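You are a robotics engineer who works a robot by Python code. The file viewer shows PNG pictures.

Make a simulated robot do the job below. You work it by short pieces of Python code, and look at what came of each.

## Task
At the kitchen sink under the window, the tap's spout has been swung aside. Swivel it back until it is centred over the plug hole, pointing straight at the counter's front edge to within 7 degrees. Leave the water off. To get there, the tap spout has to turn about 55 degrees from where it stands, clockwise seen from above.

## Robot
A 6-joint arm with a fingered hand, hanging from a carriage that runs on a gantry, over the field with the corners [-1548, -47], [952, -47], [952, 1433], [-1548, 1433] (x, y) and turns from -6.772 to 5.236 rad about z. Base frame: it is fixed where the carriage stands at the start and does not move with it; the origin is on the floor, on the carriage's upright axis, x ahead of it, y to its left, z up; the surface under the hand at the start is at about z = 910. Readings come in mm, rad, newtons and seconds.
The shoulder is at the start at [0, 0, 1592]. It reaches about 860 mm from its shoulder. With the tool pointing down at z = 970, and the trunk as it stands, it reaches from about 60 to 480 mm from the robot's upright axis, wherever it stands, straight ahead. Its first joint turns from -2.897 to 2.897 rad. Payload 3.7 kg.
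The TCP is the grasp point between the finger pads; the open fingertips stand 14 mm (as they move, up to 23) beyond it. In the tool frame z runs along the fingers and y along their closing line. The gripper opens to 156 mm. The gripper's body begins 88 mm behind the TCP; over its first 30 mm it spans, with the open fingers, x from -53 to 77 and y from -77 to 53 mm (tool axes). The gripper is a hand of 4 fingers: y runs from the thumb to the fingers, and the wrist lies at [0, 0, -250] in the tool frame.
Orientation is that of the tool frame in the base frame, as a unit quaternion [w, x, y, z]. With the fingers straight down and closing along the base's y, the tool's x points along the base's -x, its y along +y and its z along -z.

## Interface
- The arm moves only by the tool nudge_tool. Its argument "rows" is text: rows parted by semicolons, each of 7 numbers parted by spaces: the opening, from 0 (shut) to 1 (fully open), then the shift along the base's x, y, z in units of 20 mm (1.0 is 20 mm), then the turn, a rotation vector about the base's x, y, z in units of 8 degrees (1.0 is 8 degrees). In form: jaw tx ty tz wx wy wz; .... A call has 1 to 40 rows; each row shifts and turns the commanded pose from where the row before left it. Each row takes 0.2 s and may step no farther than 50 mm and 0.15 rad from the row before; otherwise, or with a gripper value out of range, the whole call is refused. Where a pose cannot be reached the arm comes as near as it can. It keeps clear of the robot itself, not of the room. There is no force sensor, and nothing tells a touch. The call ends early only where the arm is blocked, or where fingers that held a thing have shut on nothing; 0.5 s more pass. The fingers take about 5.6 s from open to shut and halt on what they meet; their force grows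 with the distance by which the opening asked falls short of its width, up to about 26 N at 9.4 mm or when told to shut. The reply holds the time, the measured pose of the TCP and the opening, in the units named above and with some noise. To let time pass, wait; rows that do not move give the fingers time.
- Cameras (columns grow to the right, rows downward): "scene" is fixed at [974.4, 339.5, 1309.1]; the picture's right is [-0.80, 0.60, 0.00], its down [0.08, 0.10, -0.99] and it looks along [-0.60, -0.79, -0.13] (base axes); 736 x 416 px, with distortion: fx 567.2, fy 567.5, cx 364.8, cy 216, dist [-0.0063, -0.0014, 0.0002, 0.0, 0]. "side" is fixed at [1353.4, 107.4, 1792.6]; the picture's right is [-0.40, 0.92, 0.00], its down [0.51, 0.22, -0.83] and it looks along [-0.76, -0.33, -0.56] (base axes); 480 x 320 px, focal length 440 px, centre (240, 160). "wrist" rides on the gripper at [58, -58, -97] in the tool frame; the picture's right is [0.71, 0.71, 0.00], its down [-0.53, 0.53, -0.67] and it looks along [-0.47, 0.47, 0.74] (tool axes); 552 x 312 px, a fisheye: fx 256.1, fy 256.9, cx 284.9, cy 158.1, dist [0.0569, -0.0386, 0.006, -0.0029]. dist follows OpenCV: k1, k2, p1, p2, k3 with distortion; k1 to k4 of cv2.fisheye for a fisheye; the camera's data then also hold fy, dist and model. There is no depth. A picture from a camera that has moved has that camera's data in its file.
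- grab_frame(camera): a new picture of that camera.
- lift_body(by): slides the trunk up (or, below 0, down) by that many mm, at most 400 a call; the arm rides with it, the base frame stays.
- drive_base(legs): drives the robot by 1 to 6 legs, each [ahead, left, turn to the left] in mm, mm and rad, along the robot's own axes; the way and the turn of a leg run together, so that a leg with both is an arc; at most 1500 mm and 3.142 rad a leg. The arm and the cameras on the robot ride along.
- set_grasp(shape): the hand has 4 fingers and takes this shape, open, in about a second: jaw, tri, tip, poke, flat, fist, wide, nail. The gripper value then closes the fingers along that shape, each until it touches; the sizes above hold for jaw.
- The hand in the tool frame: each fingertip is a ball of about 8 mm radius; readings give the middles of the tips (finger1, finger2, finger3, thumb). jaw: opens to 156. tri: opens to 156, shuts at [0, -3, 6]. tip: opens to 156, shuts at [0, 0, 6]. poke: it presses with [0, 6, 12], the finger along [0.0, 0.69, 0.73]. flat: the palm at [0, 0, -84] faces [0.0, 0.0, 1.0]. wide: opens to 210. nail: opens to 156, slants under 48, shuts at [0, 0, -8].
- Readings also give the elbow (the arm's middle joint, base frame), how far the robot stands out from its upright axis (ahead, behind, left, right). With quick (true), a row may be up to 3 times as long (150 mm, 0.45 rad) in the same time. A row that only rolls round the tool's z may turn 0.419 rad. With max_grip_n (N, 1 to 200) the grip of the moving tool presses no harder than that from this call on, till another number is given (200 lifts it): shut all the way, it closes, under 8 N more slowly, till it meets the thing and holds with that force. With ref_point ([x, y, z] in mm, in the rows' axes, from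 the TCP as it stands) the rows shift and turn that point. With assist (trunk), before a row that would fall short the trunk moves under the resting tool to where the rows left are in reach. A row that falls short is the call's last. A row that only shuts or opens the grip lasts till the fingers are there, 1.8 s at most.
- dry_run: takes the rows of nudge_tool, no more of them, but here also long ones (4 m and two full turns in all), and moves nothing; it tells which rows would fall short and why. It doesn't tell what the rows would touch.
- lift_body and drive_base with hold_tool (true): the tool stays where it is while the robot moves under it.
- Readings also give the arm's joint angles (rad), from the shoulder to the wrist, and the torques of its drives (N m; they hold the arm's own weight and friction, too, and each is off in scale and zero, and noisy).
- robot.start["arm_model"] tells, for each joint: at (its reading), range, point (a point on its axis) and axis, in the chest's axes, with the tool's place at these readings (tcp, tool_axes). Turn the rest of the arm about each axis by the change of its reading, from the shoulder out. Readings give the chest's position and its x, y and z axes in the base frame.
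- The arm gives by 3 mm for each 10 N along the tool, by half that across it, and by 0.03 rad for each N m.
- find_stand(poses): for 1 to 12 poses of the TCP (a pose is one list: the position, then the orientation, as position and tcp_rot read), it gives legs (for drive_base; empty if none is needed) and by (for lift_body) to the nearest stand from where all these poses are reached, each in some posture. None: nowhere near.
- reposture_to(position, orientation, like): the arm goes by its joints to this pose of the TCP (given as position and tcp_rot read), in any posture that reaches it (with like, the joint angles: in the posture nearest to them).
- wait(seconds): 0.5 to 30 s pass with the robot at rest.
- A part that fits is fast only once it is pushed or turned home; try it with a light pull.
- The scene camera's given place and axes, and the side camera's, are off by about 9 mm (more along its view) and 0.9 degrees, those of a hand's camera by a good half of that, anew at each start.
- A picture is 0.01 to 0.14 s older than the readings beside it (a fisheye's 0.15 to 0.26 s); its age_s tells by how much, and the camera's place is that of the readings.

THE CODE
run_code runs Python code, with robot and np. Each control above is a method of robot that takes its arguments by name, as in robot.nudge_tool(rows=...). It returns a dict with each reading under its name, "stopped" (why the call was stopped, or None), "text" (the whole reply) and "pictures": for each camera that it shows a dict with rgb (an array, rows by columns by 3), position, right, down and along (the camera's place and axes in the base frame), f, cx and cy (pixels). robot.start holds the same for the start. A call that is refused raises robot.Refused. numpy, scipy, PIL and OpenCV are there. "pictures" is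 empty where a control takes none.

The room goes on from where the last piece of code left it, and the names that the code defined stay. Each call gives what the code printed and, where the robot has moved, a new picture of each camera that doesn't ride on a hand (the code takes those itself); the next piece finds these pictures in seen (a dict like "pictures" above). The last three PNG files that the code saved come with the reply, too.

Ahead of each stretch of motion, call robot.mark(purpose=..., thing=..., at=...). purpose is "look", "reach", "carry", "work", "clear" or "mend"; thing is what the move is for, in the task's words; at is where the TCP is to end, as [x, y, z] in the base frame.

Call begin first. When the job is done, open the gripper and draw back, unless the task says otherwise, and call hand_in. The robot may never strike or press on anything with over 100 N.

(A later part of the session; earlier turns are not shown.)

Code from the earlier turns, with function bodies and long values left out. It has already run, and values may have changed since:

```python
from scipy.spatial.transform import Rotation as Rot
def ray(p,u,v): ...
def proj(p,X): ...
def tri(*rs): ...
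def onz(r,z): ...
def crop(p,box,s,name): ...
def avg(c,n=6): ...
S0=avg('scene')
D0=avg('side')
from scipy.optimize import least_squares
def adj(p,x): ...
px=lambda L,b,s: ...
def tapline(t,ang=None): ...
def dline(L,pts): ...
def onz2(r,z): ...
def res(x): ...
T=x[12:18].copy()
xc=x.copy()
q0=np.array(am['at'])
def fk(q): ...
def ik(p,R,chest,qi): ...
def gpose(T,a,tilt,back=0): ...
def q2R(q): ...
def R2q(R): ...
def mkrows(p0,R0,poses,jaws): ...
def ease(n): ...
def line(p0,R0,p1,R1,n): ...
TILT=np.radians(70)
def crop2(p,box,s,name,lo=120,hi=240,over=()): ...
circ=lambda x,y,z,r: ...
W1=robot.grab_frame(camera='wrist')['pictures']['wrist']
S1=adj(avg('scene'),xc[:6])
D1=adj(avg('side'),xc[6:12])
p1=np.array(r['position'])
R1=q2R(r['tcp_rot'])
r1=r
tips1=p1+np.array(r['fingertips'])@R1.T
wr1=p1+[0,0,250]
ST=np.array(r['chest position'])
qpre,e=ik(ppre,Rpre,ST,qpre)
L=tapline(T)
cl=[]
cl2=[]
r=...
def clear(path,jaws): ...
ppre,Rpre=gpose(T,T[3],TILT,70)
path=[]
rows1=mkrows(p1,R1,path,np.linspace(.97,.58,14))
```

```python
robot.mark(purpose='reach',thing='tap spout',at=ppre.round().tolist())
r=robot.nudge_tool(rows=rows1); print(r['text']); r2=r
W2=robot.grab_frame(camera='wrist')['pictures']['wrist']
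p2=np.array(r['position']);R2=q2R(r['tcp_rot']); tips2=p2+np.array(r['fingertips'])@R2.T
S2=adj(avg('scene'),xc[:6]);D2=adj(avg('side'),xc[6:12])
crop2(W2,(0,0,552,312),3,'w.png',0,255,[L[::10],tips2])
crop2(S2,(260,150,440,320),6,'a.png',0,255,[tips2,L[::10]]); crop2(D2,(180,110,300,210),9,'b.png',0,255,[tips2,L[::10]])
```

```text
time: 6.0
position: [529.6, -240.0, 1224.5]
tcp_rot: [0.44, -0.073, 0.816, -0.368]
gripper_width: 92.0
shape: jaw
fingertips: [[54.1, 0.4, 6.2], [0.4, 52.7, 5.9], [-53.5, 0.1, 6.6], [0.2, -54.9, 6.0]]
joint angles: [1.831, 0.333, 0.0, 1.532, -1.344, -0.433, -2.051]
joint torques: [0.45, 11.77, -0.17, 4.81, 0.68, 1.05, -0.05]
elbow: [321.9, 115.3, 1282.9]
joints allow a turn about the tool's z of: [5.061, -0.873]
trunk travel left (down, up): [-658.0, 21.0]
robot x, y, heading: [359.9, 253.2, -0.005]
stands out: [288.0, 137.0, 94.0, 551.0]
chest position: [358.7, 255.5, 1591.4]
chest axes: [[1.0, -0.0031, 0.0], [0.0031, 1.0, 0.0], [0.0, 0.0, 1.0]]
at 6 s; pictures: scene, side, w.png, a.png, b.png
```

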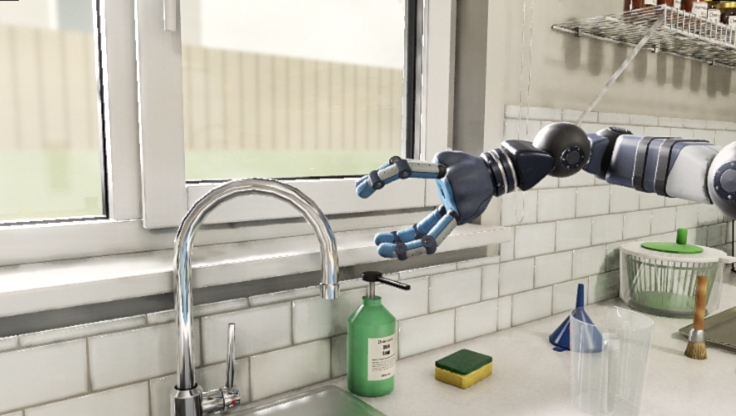

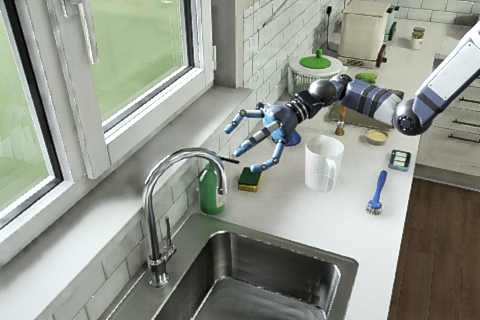

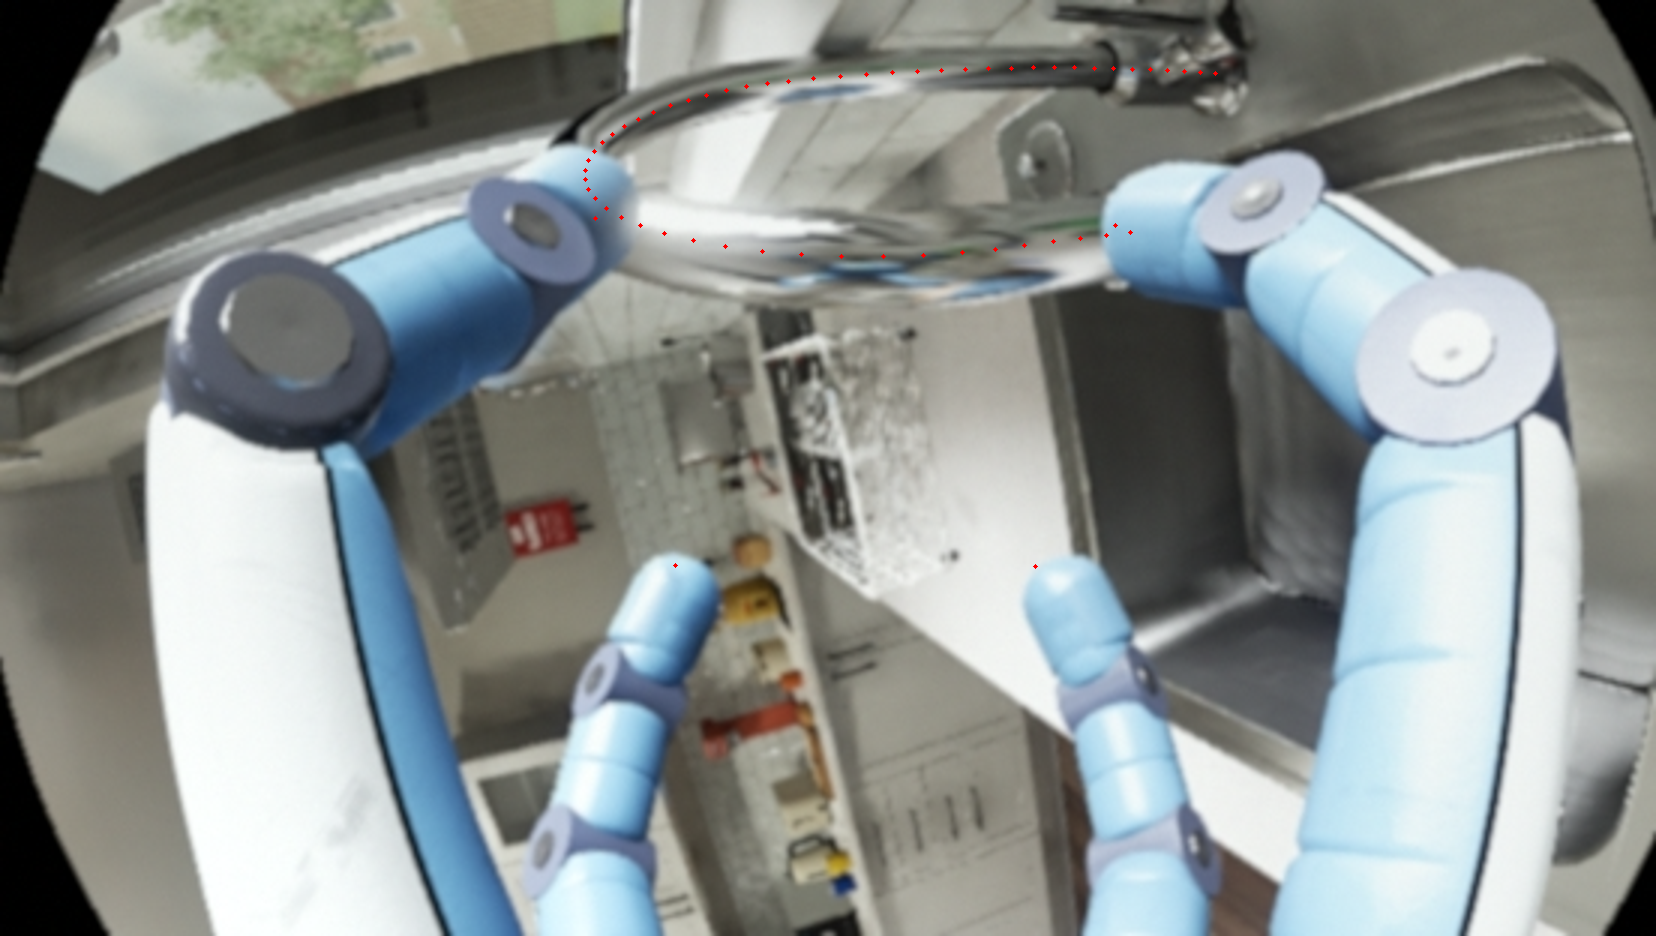

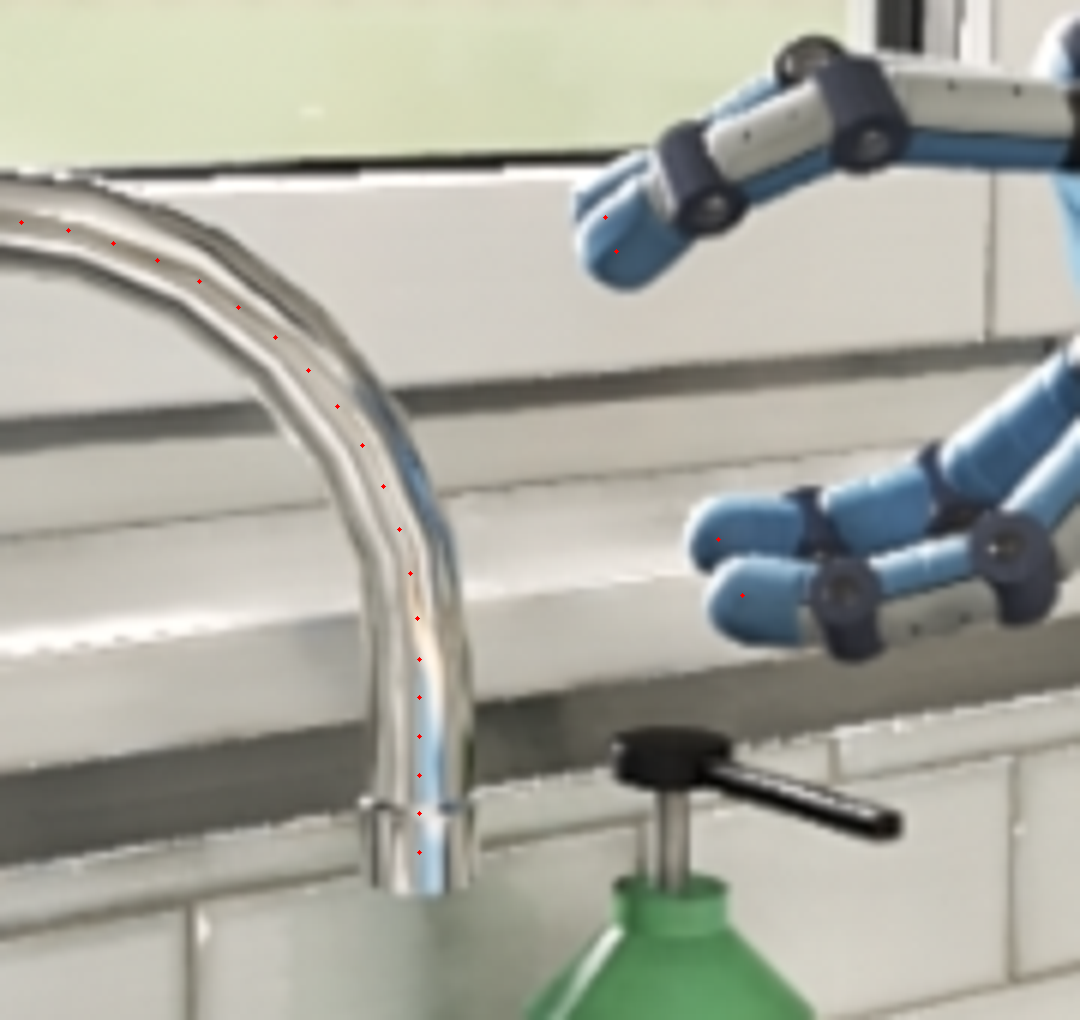

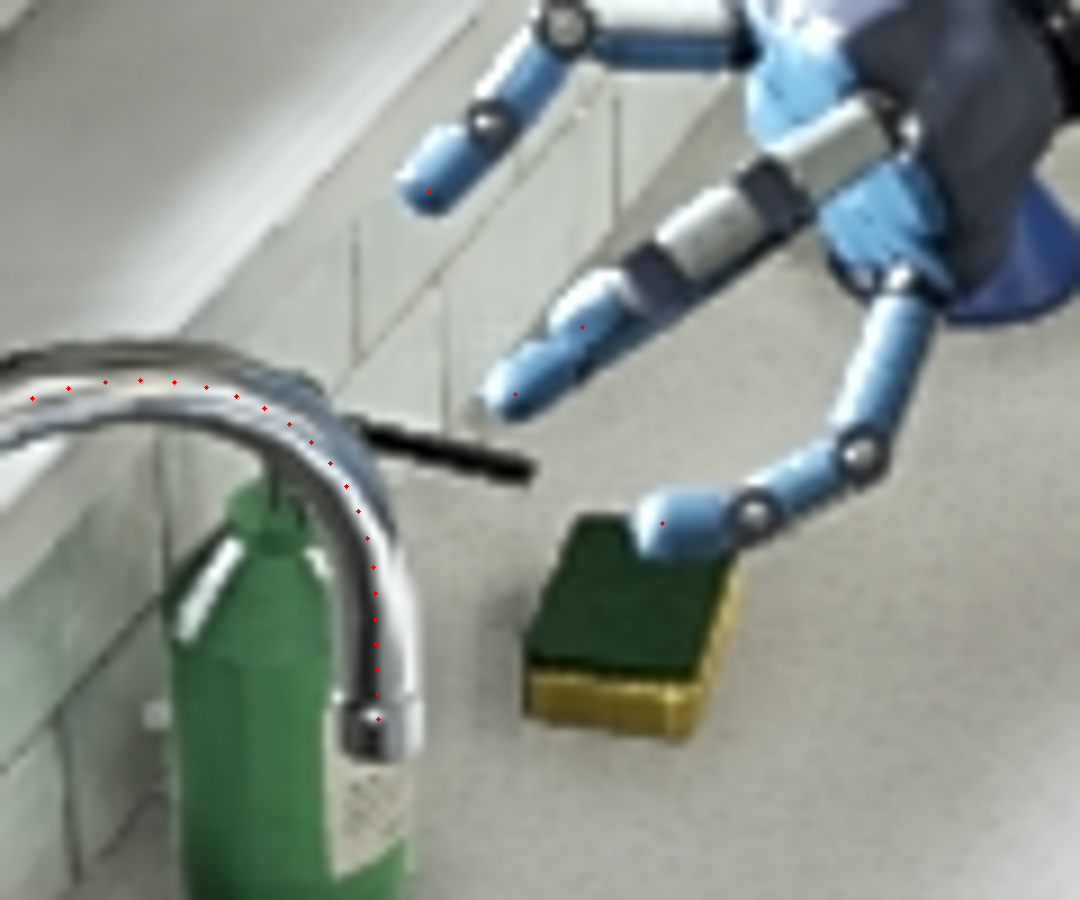

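```python
def adjW(p,x):
    B=np.stack([p['right'],p['down'],p['along']],1)
    return adj(p,np.r_[B@x[:3],B@x[3:6]])
cW=px([(1100,67),(1000,66),(900,70),(800,80),(700,100),(640,118),(700,241),(800,253),(900,255),(1000,248),(1080,240)],(0,0),3)
kW=px([(1163,232),(1062,596),(679,593),(578,205)],(0,0),3)
kW1=px([(893,67),(759,440),(399,438),(277,55)],(0,0),2)
kS2=px([(728,538),(752,600),(625,245),(612,210)],(260,150),6)
kD2=px([(582,320),(668,525),(517,388),(430,183)],(180,110),9)
kD1=px([(631,980),(285,1085),(118,828),(437,245)],(255,125),8)
def res2(y):
    x=y[:-6]; s=adj(S0,x[:6]);d=adj(D0,x[6:12]); w=adjW(W2,y[-6:]); w1=adjW(W1,y[-6:]); Lx=tapline(x[12:18])
    return np.concatenate([res(x),y[-6:-3]/[3,3,6],y[-3:]/0.007,dline(proj(w,Lx),cW)/1.2,(proj(w,tips2)-kW).ravel()/3,(proj(w1,tips1)-kW1).ravel()/3,
      (proj(s,tips2)-kS2).ravel()/1,(proj(d,tips2)-kD2).ravel()/.7,(proj(d,np.vstack([tips1[1:],wr1]))-kD1).ravel()/.7,(proj(s,wr1)[0]-px((439,282),(390,160),5))/.9])
f=least_squares(res2,np.r_[xc,np.zeros(6)],x_scale='jac'); y=f.x
sd=np.sqrt(np.diag(np.linalg.inv(f.jac.T@f.jac)))
print(y[:12],y[-6:]);print(y[12:18],np.degrees(y[15]),sd[12:18]);print(f.fun.round(1))
T2=y[12:18].copy()
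pg,Rg=gpose(T2,T2[3],TILT,-3)
app=line(ppre,Rpre,pg,Rg,6)
angs=T2[3]+(np.radians(90)-T2[3])*ease(16)
arc=[gpose(T2,a,TILT,-3) for a in angs]
print(pg, robot.dry_run(rows=mkrows(ppre,Rpre,app+arc,.5))['text'])
```

```text
[  5.315 -13.665   3.738   0.001   0.01   -0.003  -5.912   1.312  -2.807  -0.002   0.      0.   ] [-2.633 -3.428 10.736  0.004 -0.004 -0.002]
[ 733.702 -383.091   94.28     2.537 1165.711 1115.053] 145.36355158491048 [1.202 1.288 0.464 0.007 0.933 1.062]
[  0.8  -2.    0.5   0.1   0.9  -0.3  -0.8   0.2  -0.4  -0.2   0.    0.    1.7  -1.   -0.1   0.4   0.1  -1.3   1.1   1.3   0.1   0.2  -1.4   0.3
   0.7  -0.5   0.5  -0.1   0.2  -1.    0.7   0.4  -0.4  -0.1  -0.6  -0.3   0.5   0.5   0.1  -0.   -0.7   0.6   0.1   0.    0.7  -0.4  -0.1   0.1
  -1.1   0.1   0.4  -0.6  -0.5   0.3  -0.2  -0.2   0.2  -0.8   0.2  -0.1  -0.5   0.2   0.2  -1.3  -0.1   0.1  -0.1   0.1  -0.3   0.2   0.1  -0.1
  -0.1   0.    0.2  -0.2   0.2  -0.1   0.6  -0.4  -0.1   0.2   0.1  -0.1  -0.9  -1.1   1.8   0.6  -0.5  -0.3   0.2   0.5   0.4  -0.3  -1.   -0.1
   0.5   0.2  -0.1  -0.6  -0.2   0.   -0.2   0.2  -0.3   0.   -0.    1.4   1.6  -0.5  -1.5  -0.2  -0.9  -1.   -0.3  -0.6   0.5  -0.7  -0.2  -0.5
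  -1.3  -0.3   0.5  -0.2   0.9 -10.3  11.5  -0.6  -0.8  10.5 -10.   -0.    1.2  -0.8   0.1  -0.7  -0.6   0.2   0.9  -0.7   0.4   0.2   0.8]
[ 585.557 -280.753 1196.93 ] every row is in reach
fingertips at the last pose, as now bent (base frame): [[696.0, -196.0, 1160.0], [771.0, -196.0, 1160.0], [771.0, -221.0, 1231.0], [695.0, -222.0, 1232.0]]
at 6 s; pictures: scene, side
```

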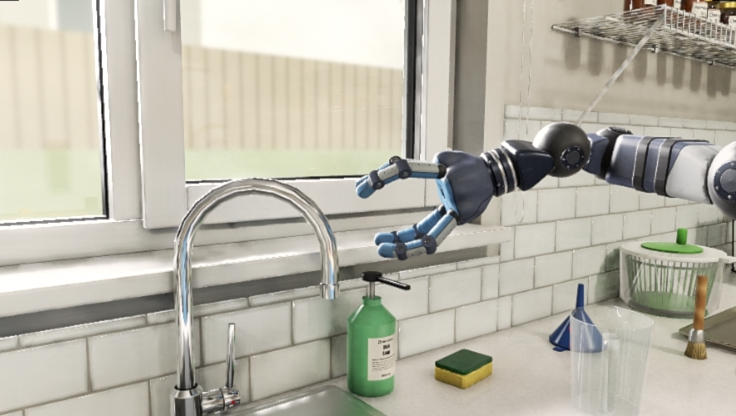

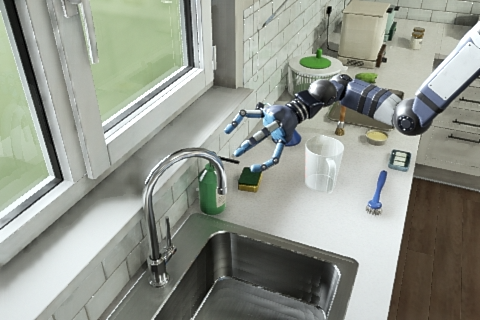

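```python
kD2=kD2[[2,1,0,3]]
f=least_squares(res2,y,x_scale='jac'); y=f.x; T2=y[12:18].copy(); print(T2,np.degrees(T2[3]),abs(f.fun).max())
pg,Rg=gpose(T2,T2[3],TILT,0)
app=line(ppre,Rpre,pg,Rg,6)
robot.mark(purpose='reach',thing='tap spout',at=pg.round().tolist())
r=robot.nudge_tool(rows=mkrows(ppre,Rpre,app+[(pg,Rg)],[.55,.52,.49,.46,.43,.40,0]),max_grip_n=14); print(r['text']); r3=r
W3=adjW(robot.grab_frame(camera='wrist')['pictures']['wrist'],y[-6:])
L=tapline(T2)
S3=adj(avg('scene'),y[:6]);D3=adj(avg('side'),y[6:12])
crop2(W3,(0,0,552,312),2,'w.png',0,255,[L[::10]])
crop2(S3,(260,150,440,320),5,'a.png',0,255,[L[::10]]); crop2(D3,(170,110,290,210),8,'b.png',0,255,[L[::10]])
```

```text
[ 733.811 -382.628   94.132    2.538 1165.53  1114.946] 145.42501640319915 1.993019610419836
time: 9.6
position: [587.4, -280.3, 1199.2]
tcp_rot: [0.44, -0.071, 0.815, -0.369]
gripper_width: 33.4
shape: jaw
fingertips: [[18.2, -4.3, 4.5], [-4.7, 17.8, 3.3], [-18.1, 3.0, 5.2], [0.2, -23.3, 5.1]]
joint angles: [1.642, 0.408, 0.0, 1.272, -1.077, -0.401, -2.251]
joint torques: [2.1, 12.52, -0.25, 6.1, 0.14, 1.05, -0.02]
elbow: [346.1, 88.9, 1295.1]
joints allow a turn about the tool's z of: [5.236, -0.698]
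trunk travel left (down, up): [-658.0, 21.0]
robot x, y, heading: [360.0, 253.1, -0.005]
stands out: [289.0, 94.0, 94.0, 570.0]
chest position: [359.0, 255.0, 1592.1]
chest axes: [[1.0, -0.003, 0.0006], [0.003, 1.0, -0.0004], [-0.0006, 0.0004, 1.0]]
at 10 s; pictures: scene, side, w.png, a.png, b.png
```

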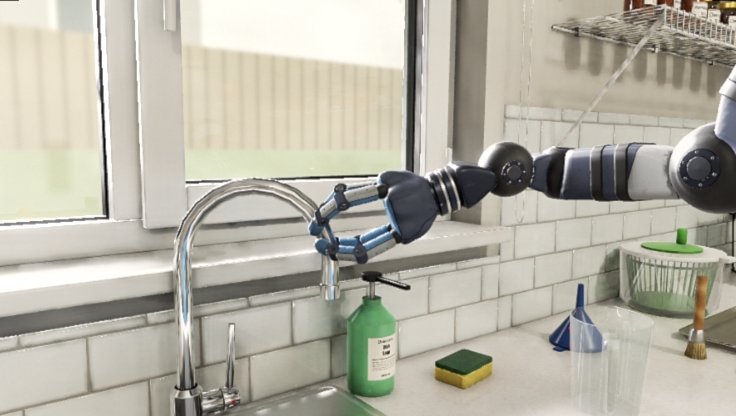

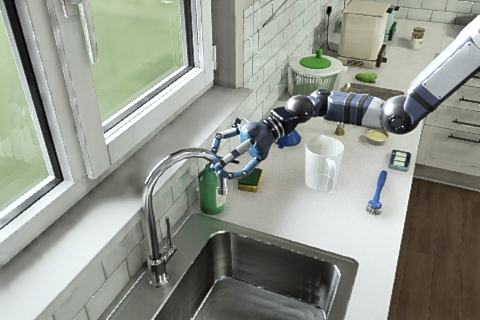

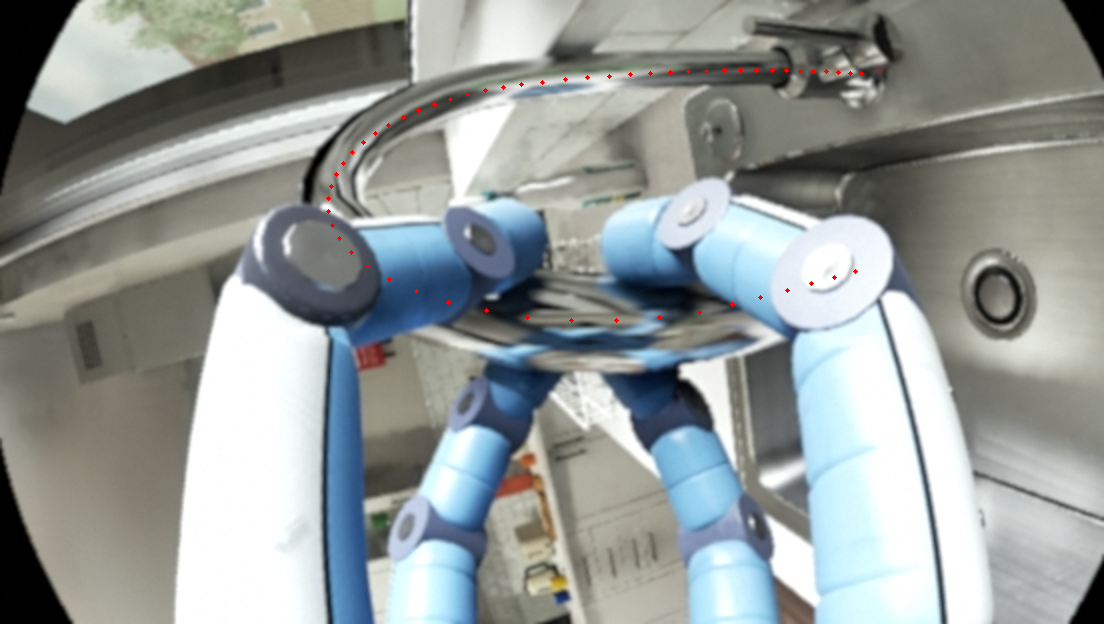

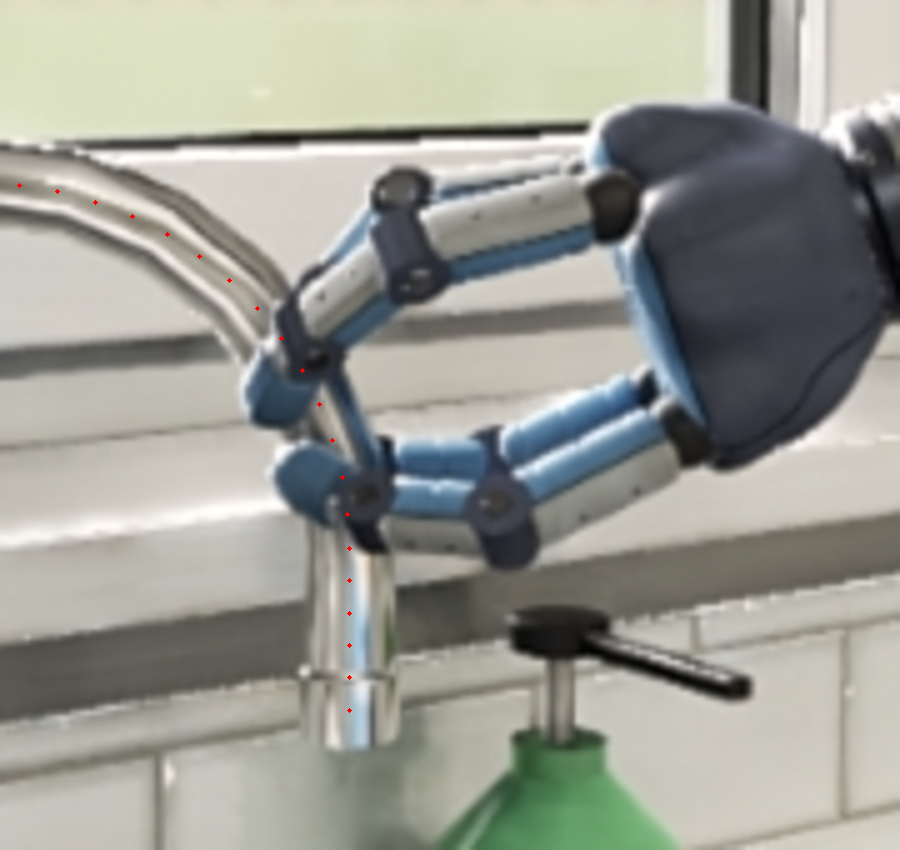

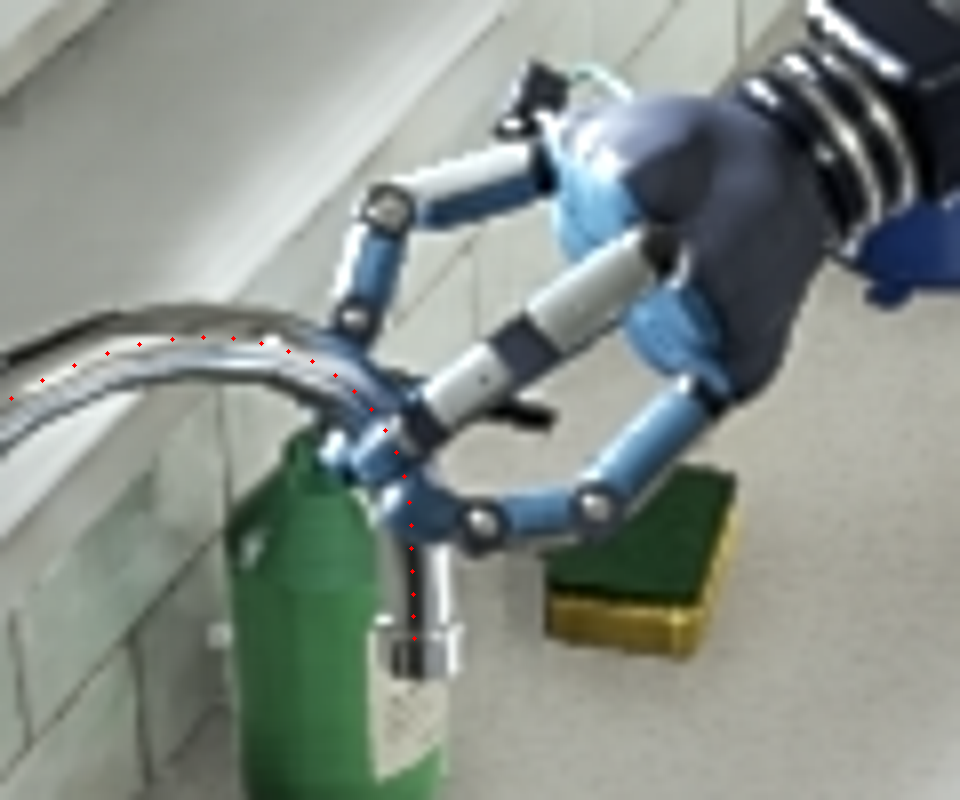

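```python
W1c=adjW(W1,y[-6:])
print('plug',tri(ray(W1c,295/2,175/2),ray(W3,998/2,294/2)))
angs=T2[3]+(np.radians(89.5)-T2[3])*ease(16)
arc=[gpose(T2,a,TILT,-1.5) for a in angs]
robot.mark(purpose='work',thing='tap spout',at=arc[-1][0].round().tolist())
r=robot.nudge_tool(rows=mkrows(pg,Rg,arc,0)); print(r['text']); r4=r; print(arc[-1][0])
W4=adjW(robot.grab_frame(camera='wrist')['pictures']['wrist'],y[-6:])
L=tapline(T2,np.pi/2)
S4=adj(avg('scene'),y[:6]);D4=adj(avg('side'),y[6:12])
crop2(W4,(0,0,552,312),2,'w.png',0,255,[L[::10]])
crop2(S4,(140,150,360,416),4,'a.png',0,255,[L[::10]]); crop2(D4,(125,130,295,300),6,'b.png',0,255,[L[::10]])
```

```text
plug (array([ 740.5, -180.3,  725.2]), [3.3, 3.3])
time: 13.3
position: [734.6, -206.7, 1198.1]
tcp_rot: [0.219, 0.315, 0.756, -0.531]
gripper_width: 32.3
shape: jaw
fingertips: [[18.2, -3.0, 4.3], [-2.5, 16.7, 4.4], [-17.6, 1.8, 3.9], [0.2, -23.3, 5.1]]
joint angles: [0.379, 0.581, 0.0, 0.949, 1.182, -0.333, -2.316]
joint torques: [-2.72, 12.31, -0.35, 3.89, 0.35, -0.7, 0.03]
elbow: [560.7, 172.6, 1326.0]
joints allow a turn about the tool's z of: [5.236, -0.698]
trunk travel left (down, up): [-658.0, 21.0]
robot x, y, heading: [359.9, 253.1, -0.005]
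stands out: [433.0, 94.0, 94.0, 483.0]
chest position: [358.7, 254.5, 1592.2]
chest axes: [[1.0, -0.0032, 0.0002], [0.0032, 1.0, -0.0012], [-0.0002, 0.0012, 1.0]]
[ 735.392 -201.458 1197.212]
at 13 s; pictures: scene, side, w.png, a.png, b.png
```

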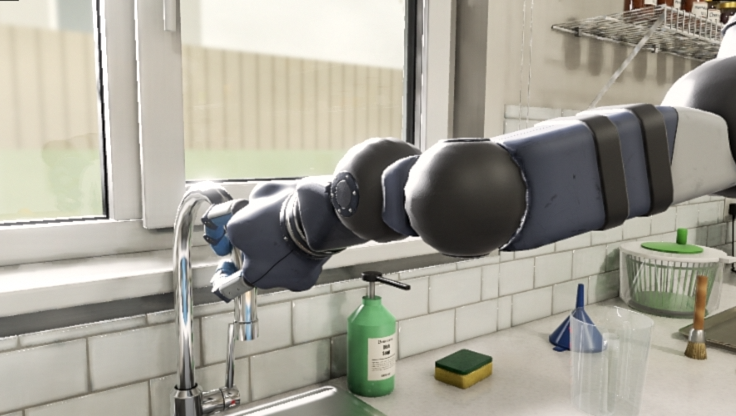

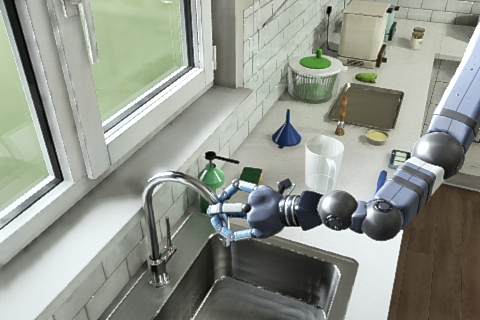

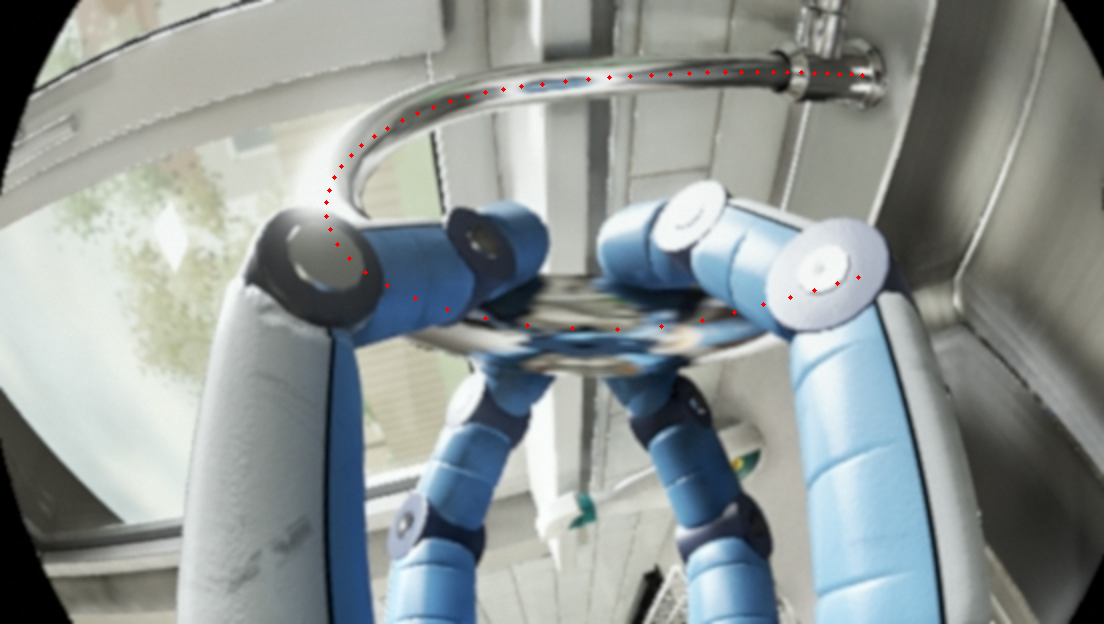

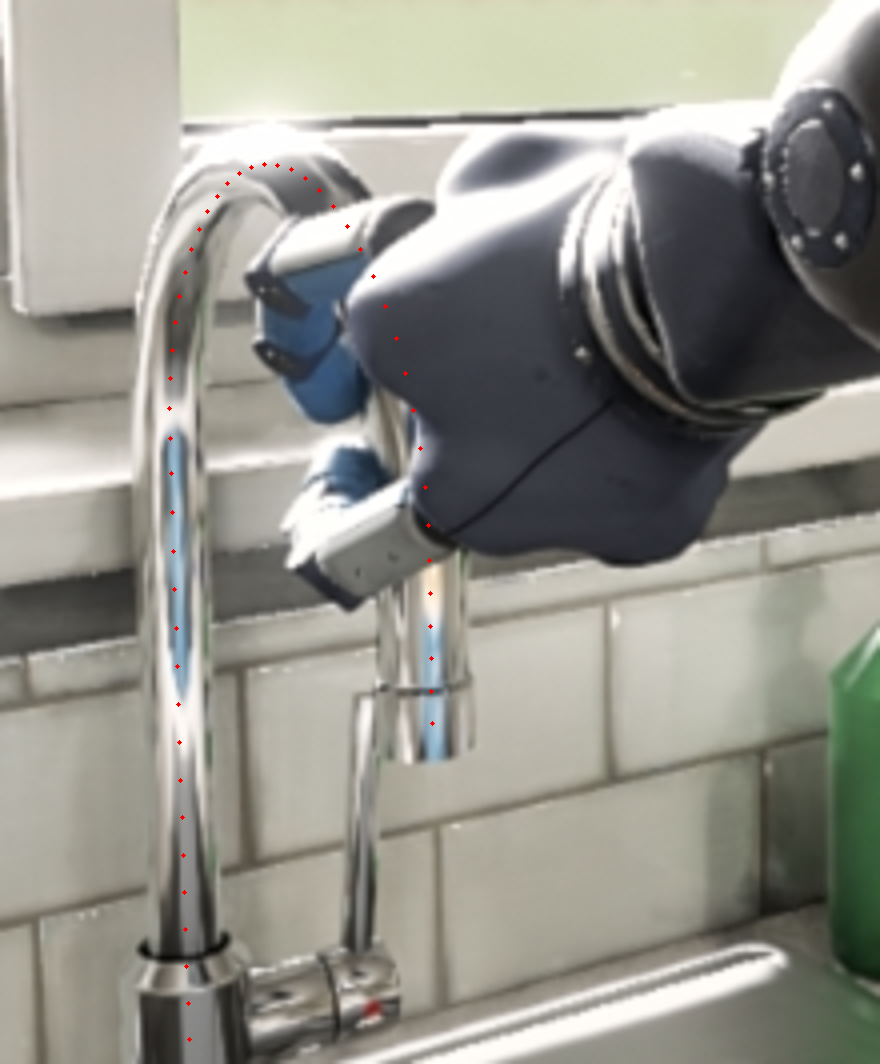

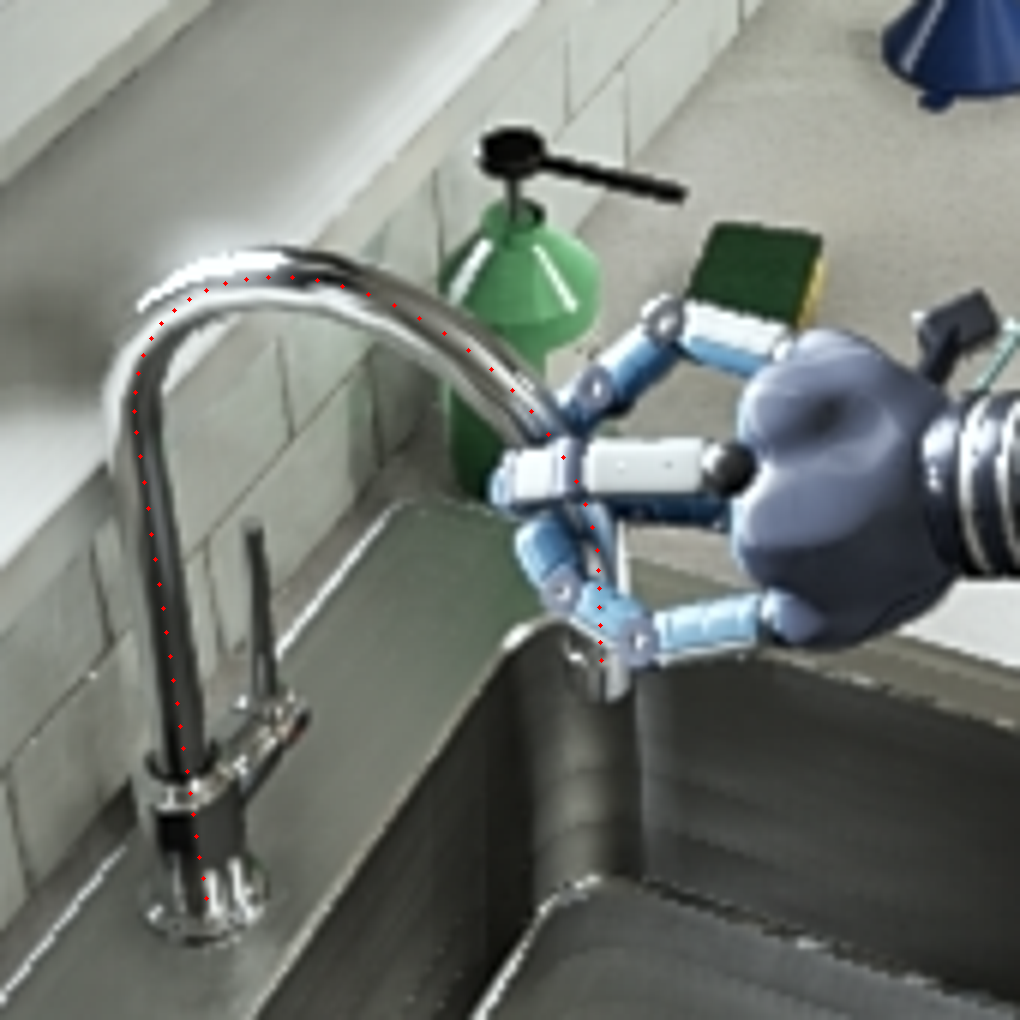

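```python
pe,Re=arc[-1]
pb=pe+[-5,125,20]; back=[]
for s in ease(9):
    back.append((pe+(pb-pe)*s,Rot.from_rotvec([0,0,np.radians(12)*s**2]).as_matrix()@Re))
rows=mkrows(pe,Re,[(pe,Re)]+back,[.42]+list(np.linspace(.5,1,9)))
t=robot.dry_run(rows=rows)['text']; print(t)
if 'every row is in reach' in t:
    robot.mark(purpose='clear',thing='tap spout',at=pb.round().tolist())
    r=robot.nudge_tool(rows=rows); print(r['text'])
    W5=adjW(robot.grab_frame(camera='wrist')['pictures']['wrist'],y[-6:])
    S5=adj(avg('scene'),y[:6]);D5=adj(avg('side'),y[6:12])
    lim=np.array([tapline(T2,np.radians(a))[-1] for a in (83,90,97)])
    print((proj(S5,lim)-[140,150])*4)
    crop2(W5,(0,0,552,312),2,'w.png',0,255,[L[::10],lim])
    crop2(S5,(140,150,360,416),4,'a.png',0,255,[L[::10],lim]); crop2(D5,(125,130,295,300),6,'b.png',0,255,[L[::10],lim])
```

```text
every row is in reach
fingertips at the last pose, as now bent (base frame): [[716.0, -79.0, 1207.0], [744.0, -74.0, 1207.0], [746.0, -81.0, 1227.0], [716.0, -90.0, 1232.0]]
time: 16.8
position: [730.3, -76.0, 1218.4]
tcp_rot: [0.273, 0.237, 0.783, -0.506]
gripper_width: 113.7
shape: jaw
fingertips: [[67.2, 0.3, 6.8], [0.4, 67.4, 6.7], [-66.6, -0.1, 5.9], [0.0, -67.3, 6.2]]
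joint angles: [0.084, 0.276, 0.0, 1.6, 1.405, -0.415, -2.674]
joint torques: [0.98, 10.84, -0.21, 4.75, -0.54, 0.86, 0.03]
elbow: [485.3, 243.7, 1273.5]
joints allow a turn about the tool's z of: [5.585, -0.175]
trunk travel left (down, up): [-658.0, 21.0]
robot x, y, heading: [359.9, 253.2, -0.005]
stands out: [439.0, 94.0, 94.0, 373.0]
chest position: [358.6, 255.3, 1592.2]
chest axes: [[1.0, -0.0031, 0.0001], [0.0031, 1.0, 0.0], [-0.0001, 0.0, 1.0]]
[[346.46  768.95 ]
 [432.798 752.609]
 [510.479 734.092]]
at 17 s; pictures: scene, side, w.png, a.png, b.png
```

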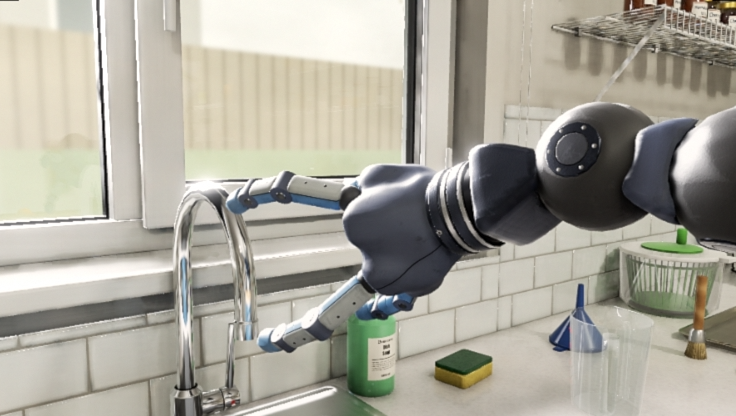

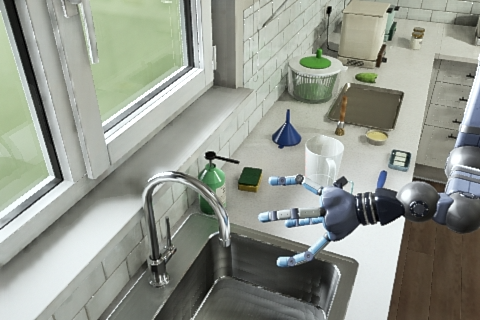

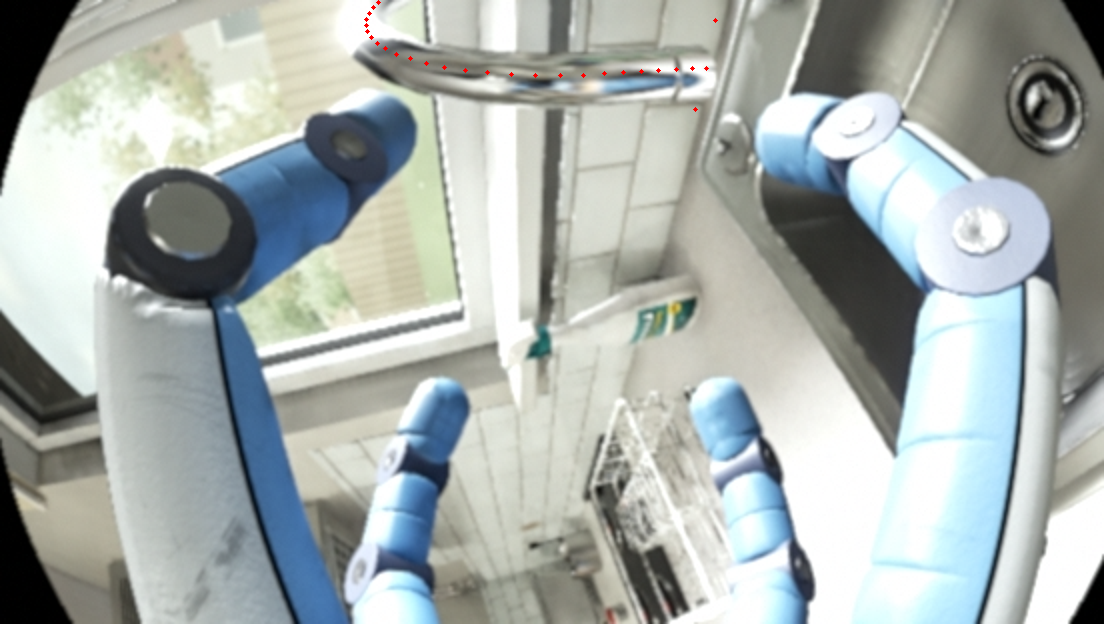

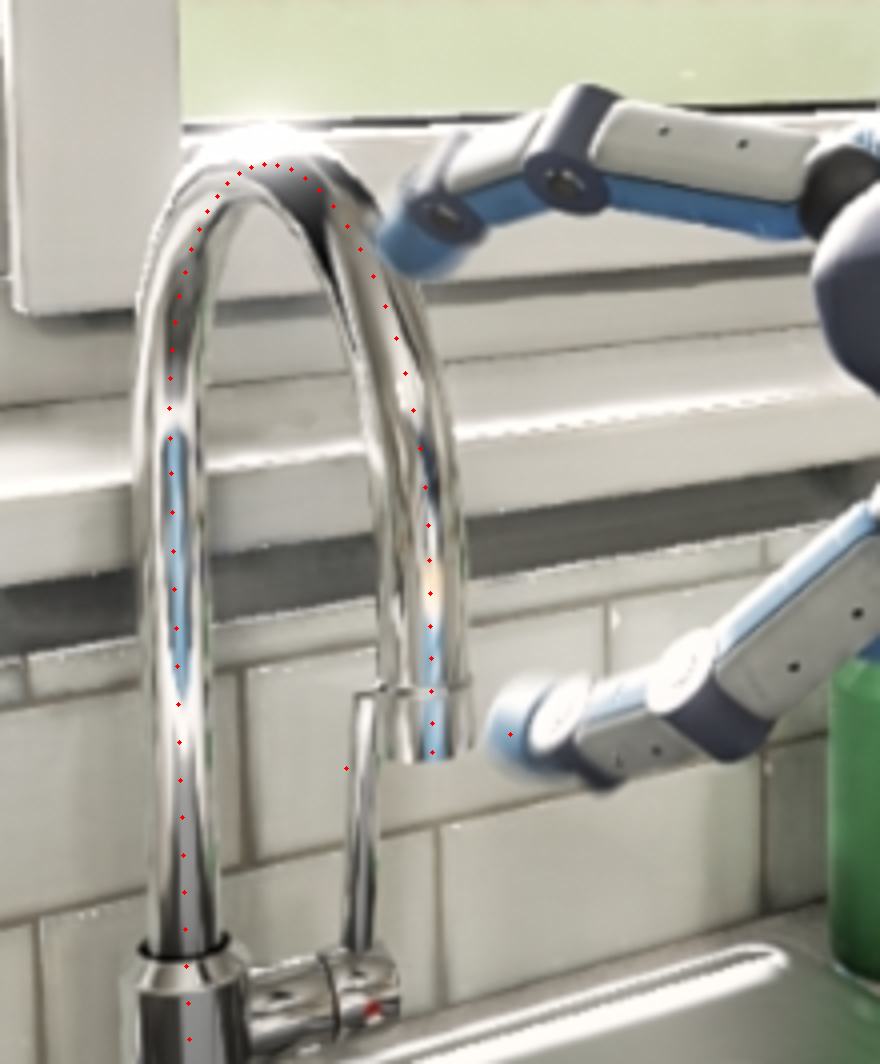

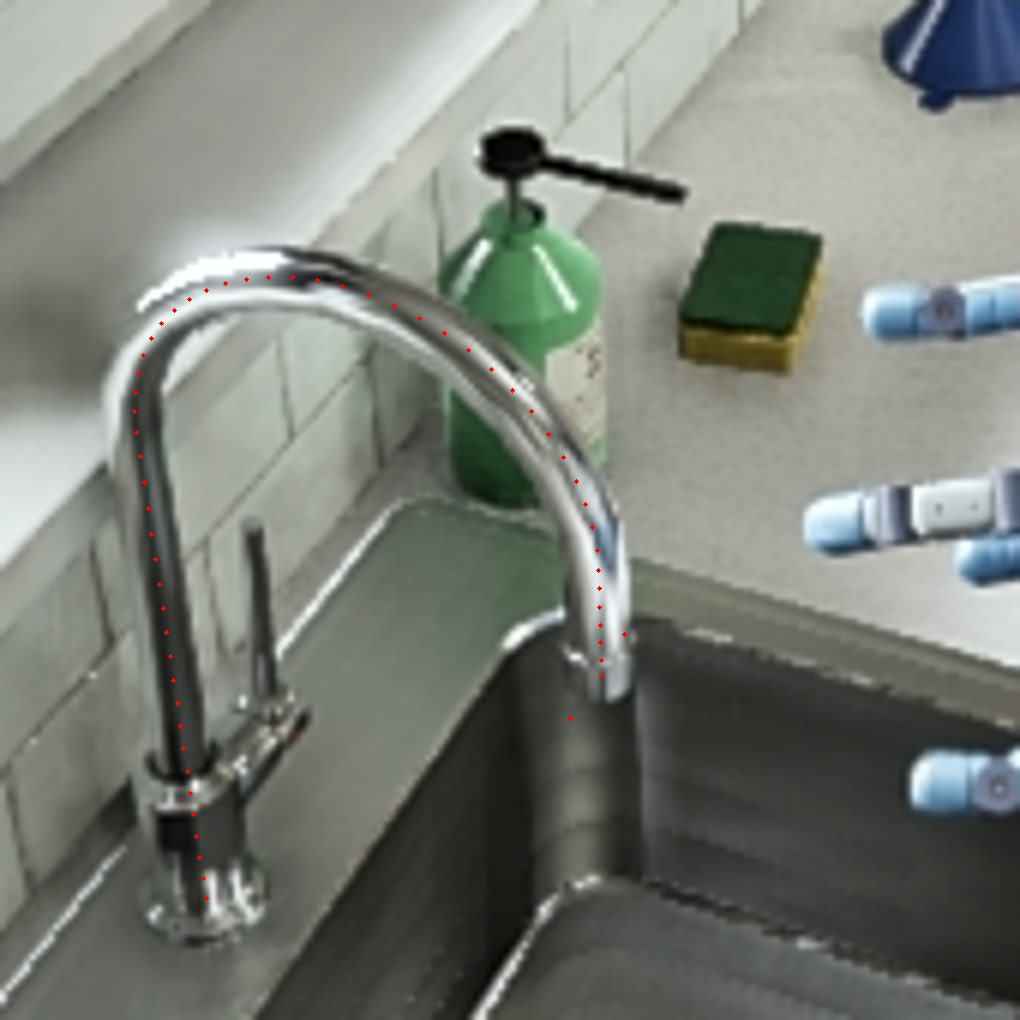

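```python
out,e=tri(ray(S5,*px((427,753),(140,150),4)),ray(D5,*px((599,680),(125,130),6)),ray(W5,708/2,70/2)); print('outlet',out,e)
print('heading',np.degrees(np.arctan2(out[1]-T2[1],out[0]-T2[0])))
print('plug',tri(ray(W1c,295/2,175/2),ray(W3,998/2,294/2),ray(W5,1046/2,105/2)))
a,b=[onz(ray(D5,q[0]/3,q[1]/3),910) for q in [(1165,958),(1305,165)]]; print('edge',np.degrees(np.arctan2(*(a-b)[[1,0]])))
print(robot.grab_frame(camera='side')['text'])
```

```text
outlet [ 735.  -194.7 1114.4] [0.6, 0.2, 0.5]
heading 89.63755167801939
plug (array([ 736.9, -181.5,  731.3]), [3.8, 3.5, 1.8])
edge 0.024489298936376577
taken
at 17 s; pictures: none, as the robot has not moved
```

Request:
hand_in()

```text
Handed in.
```

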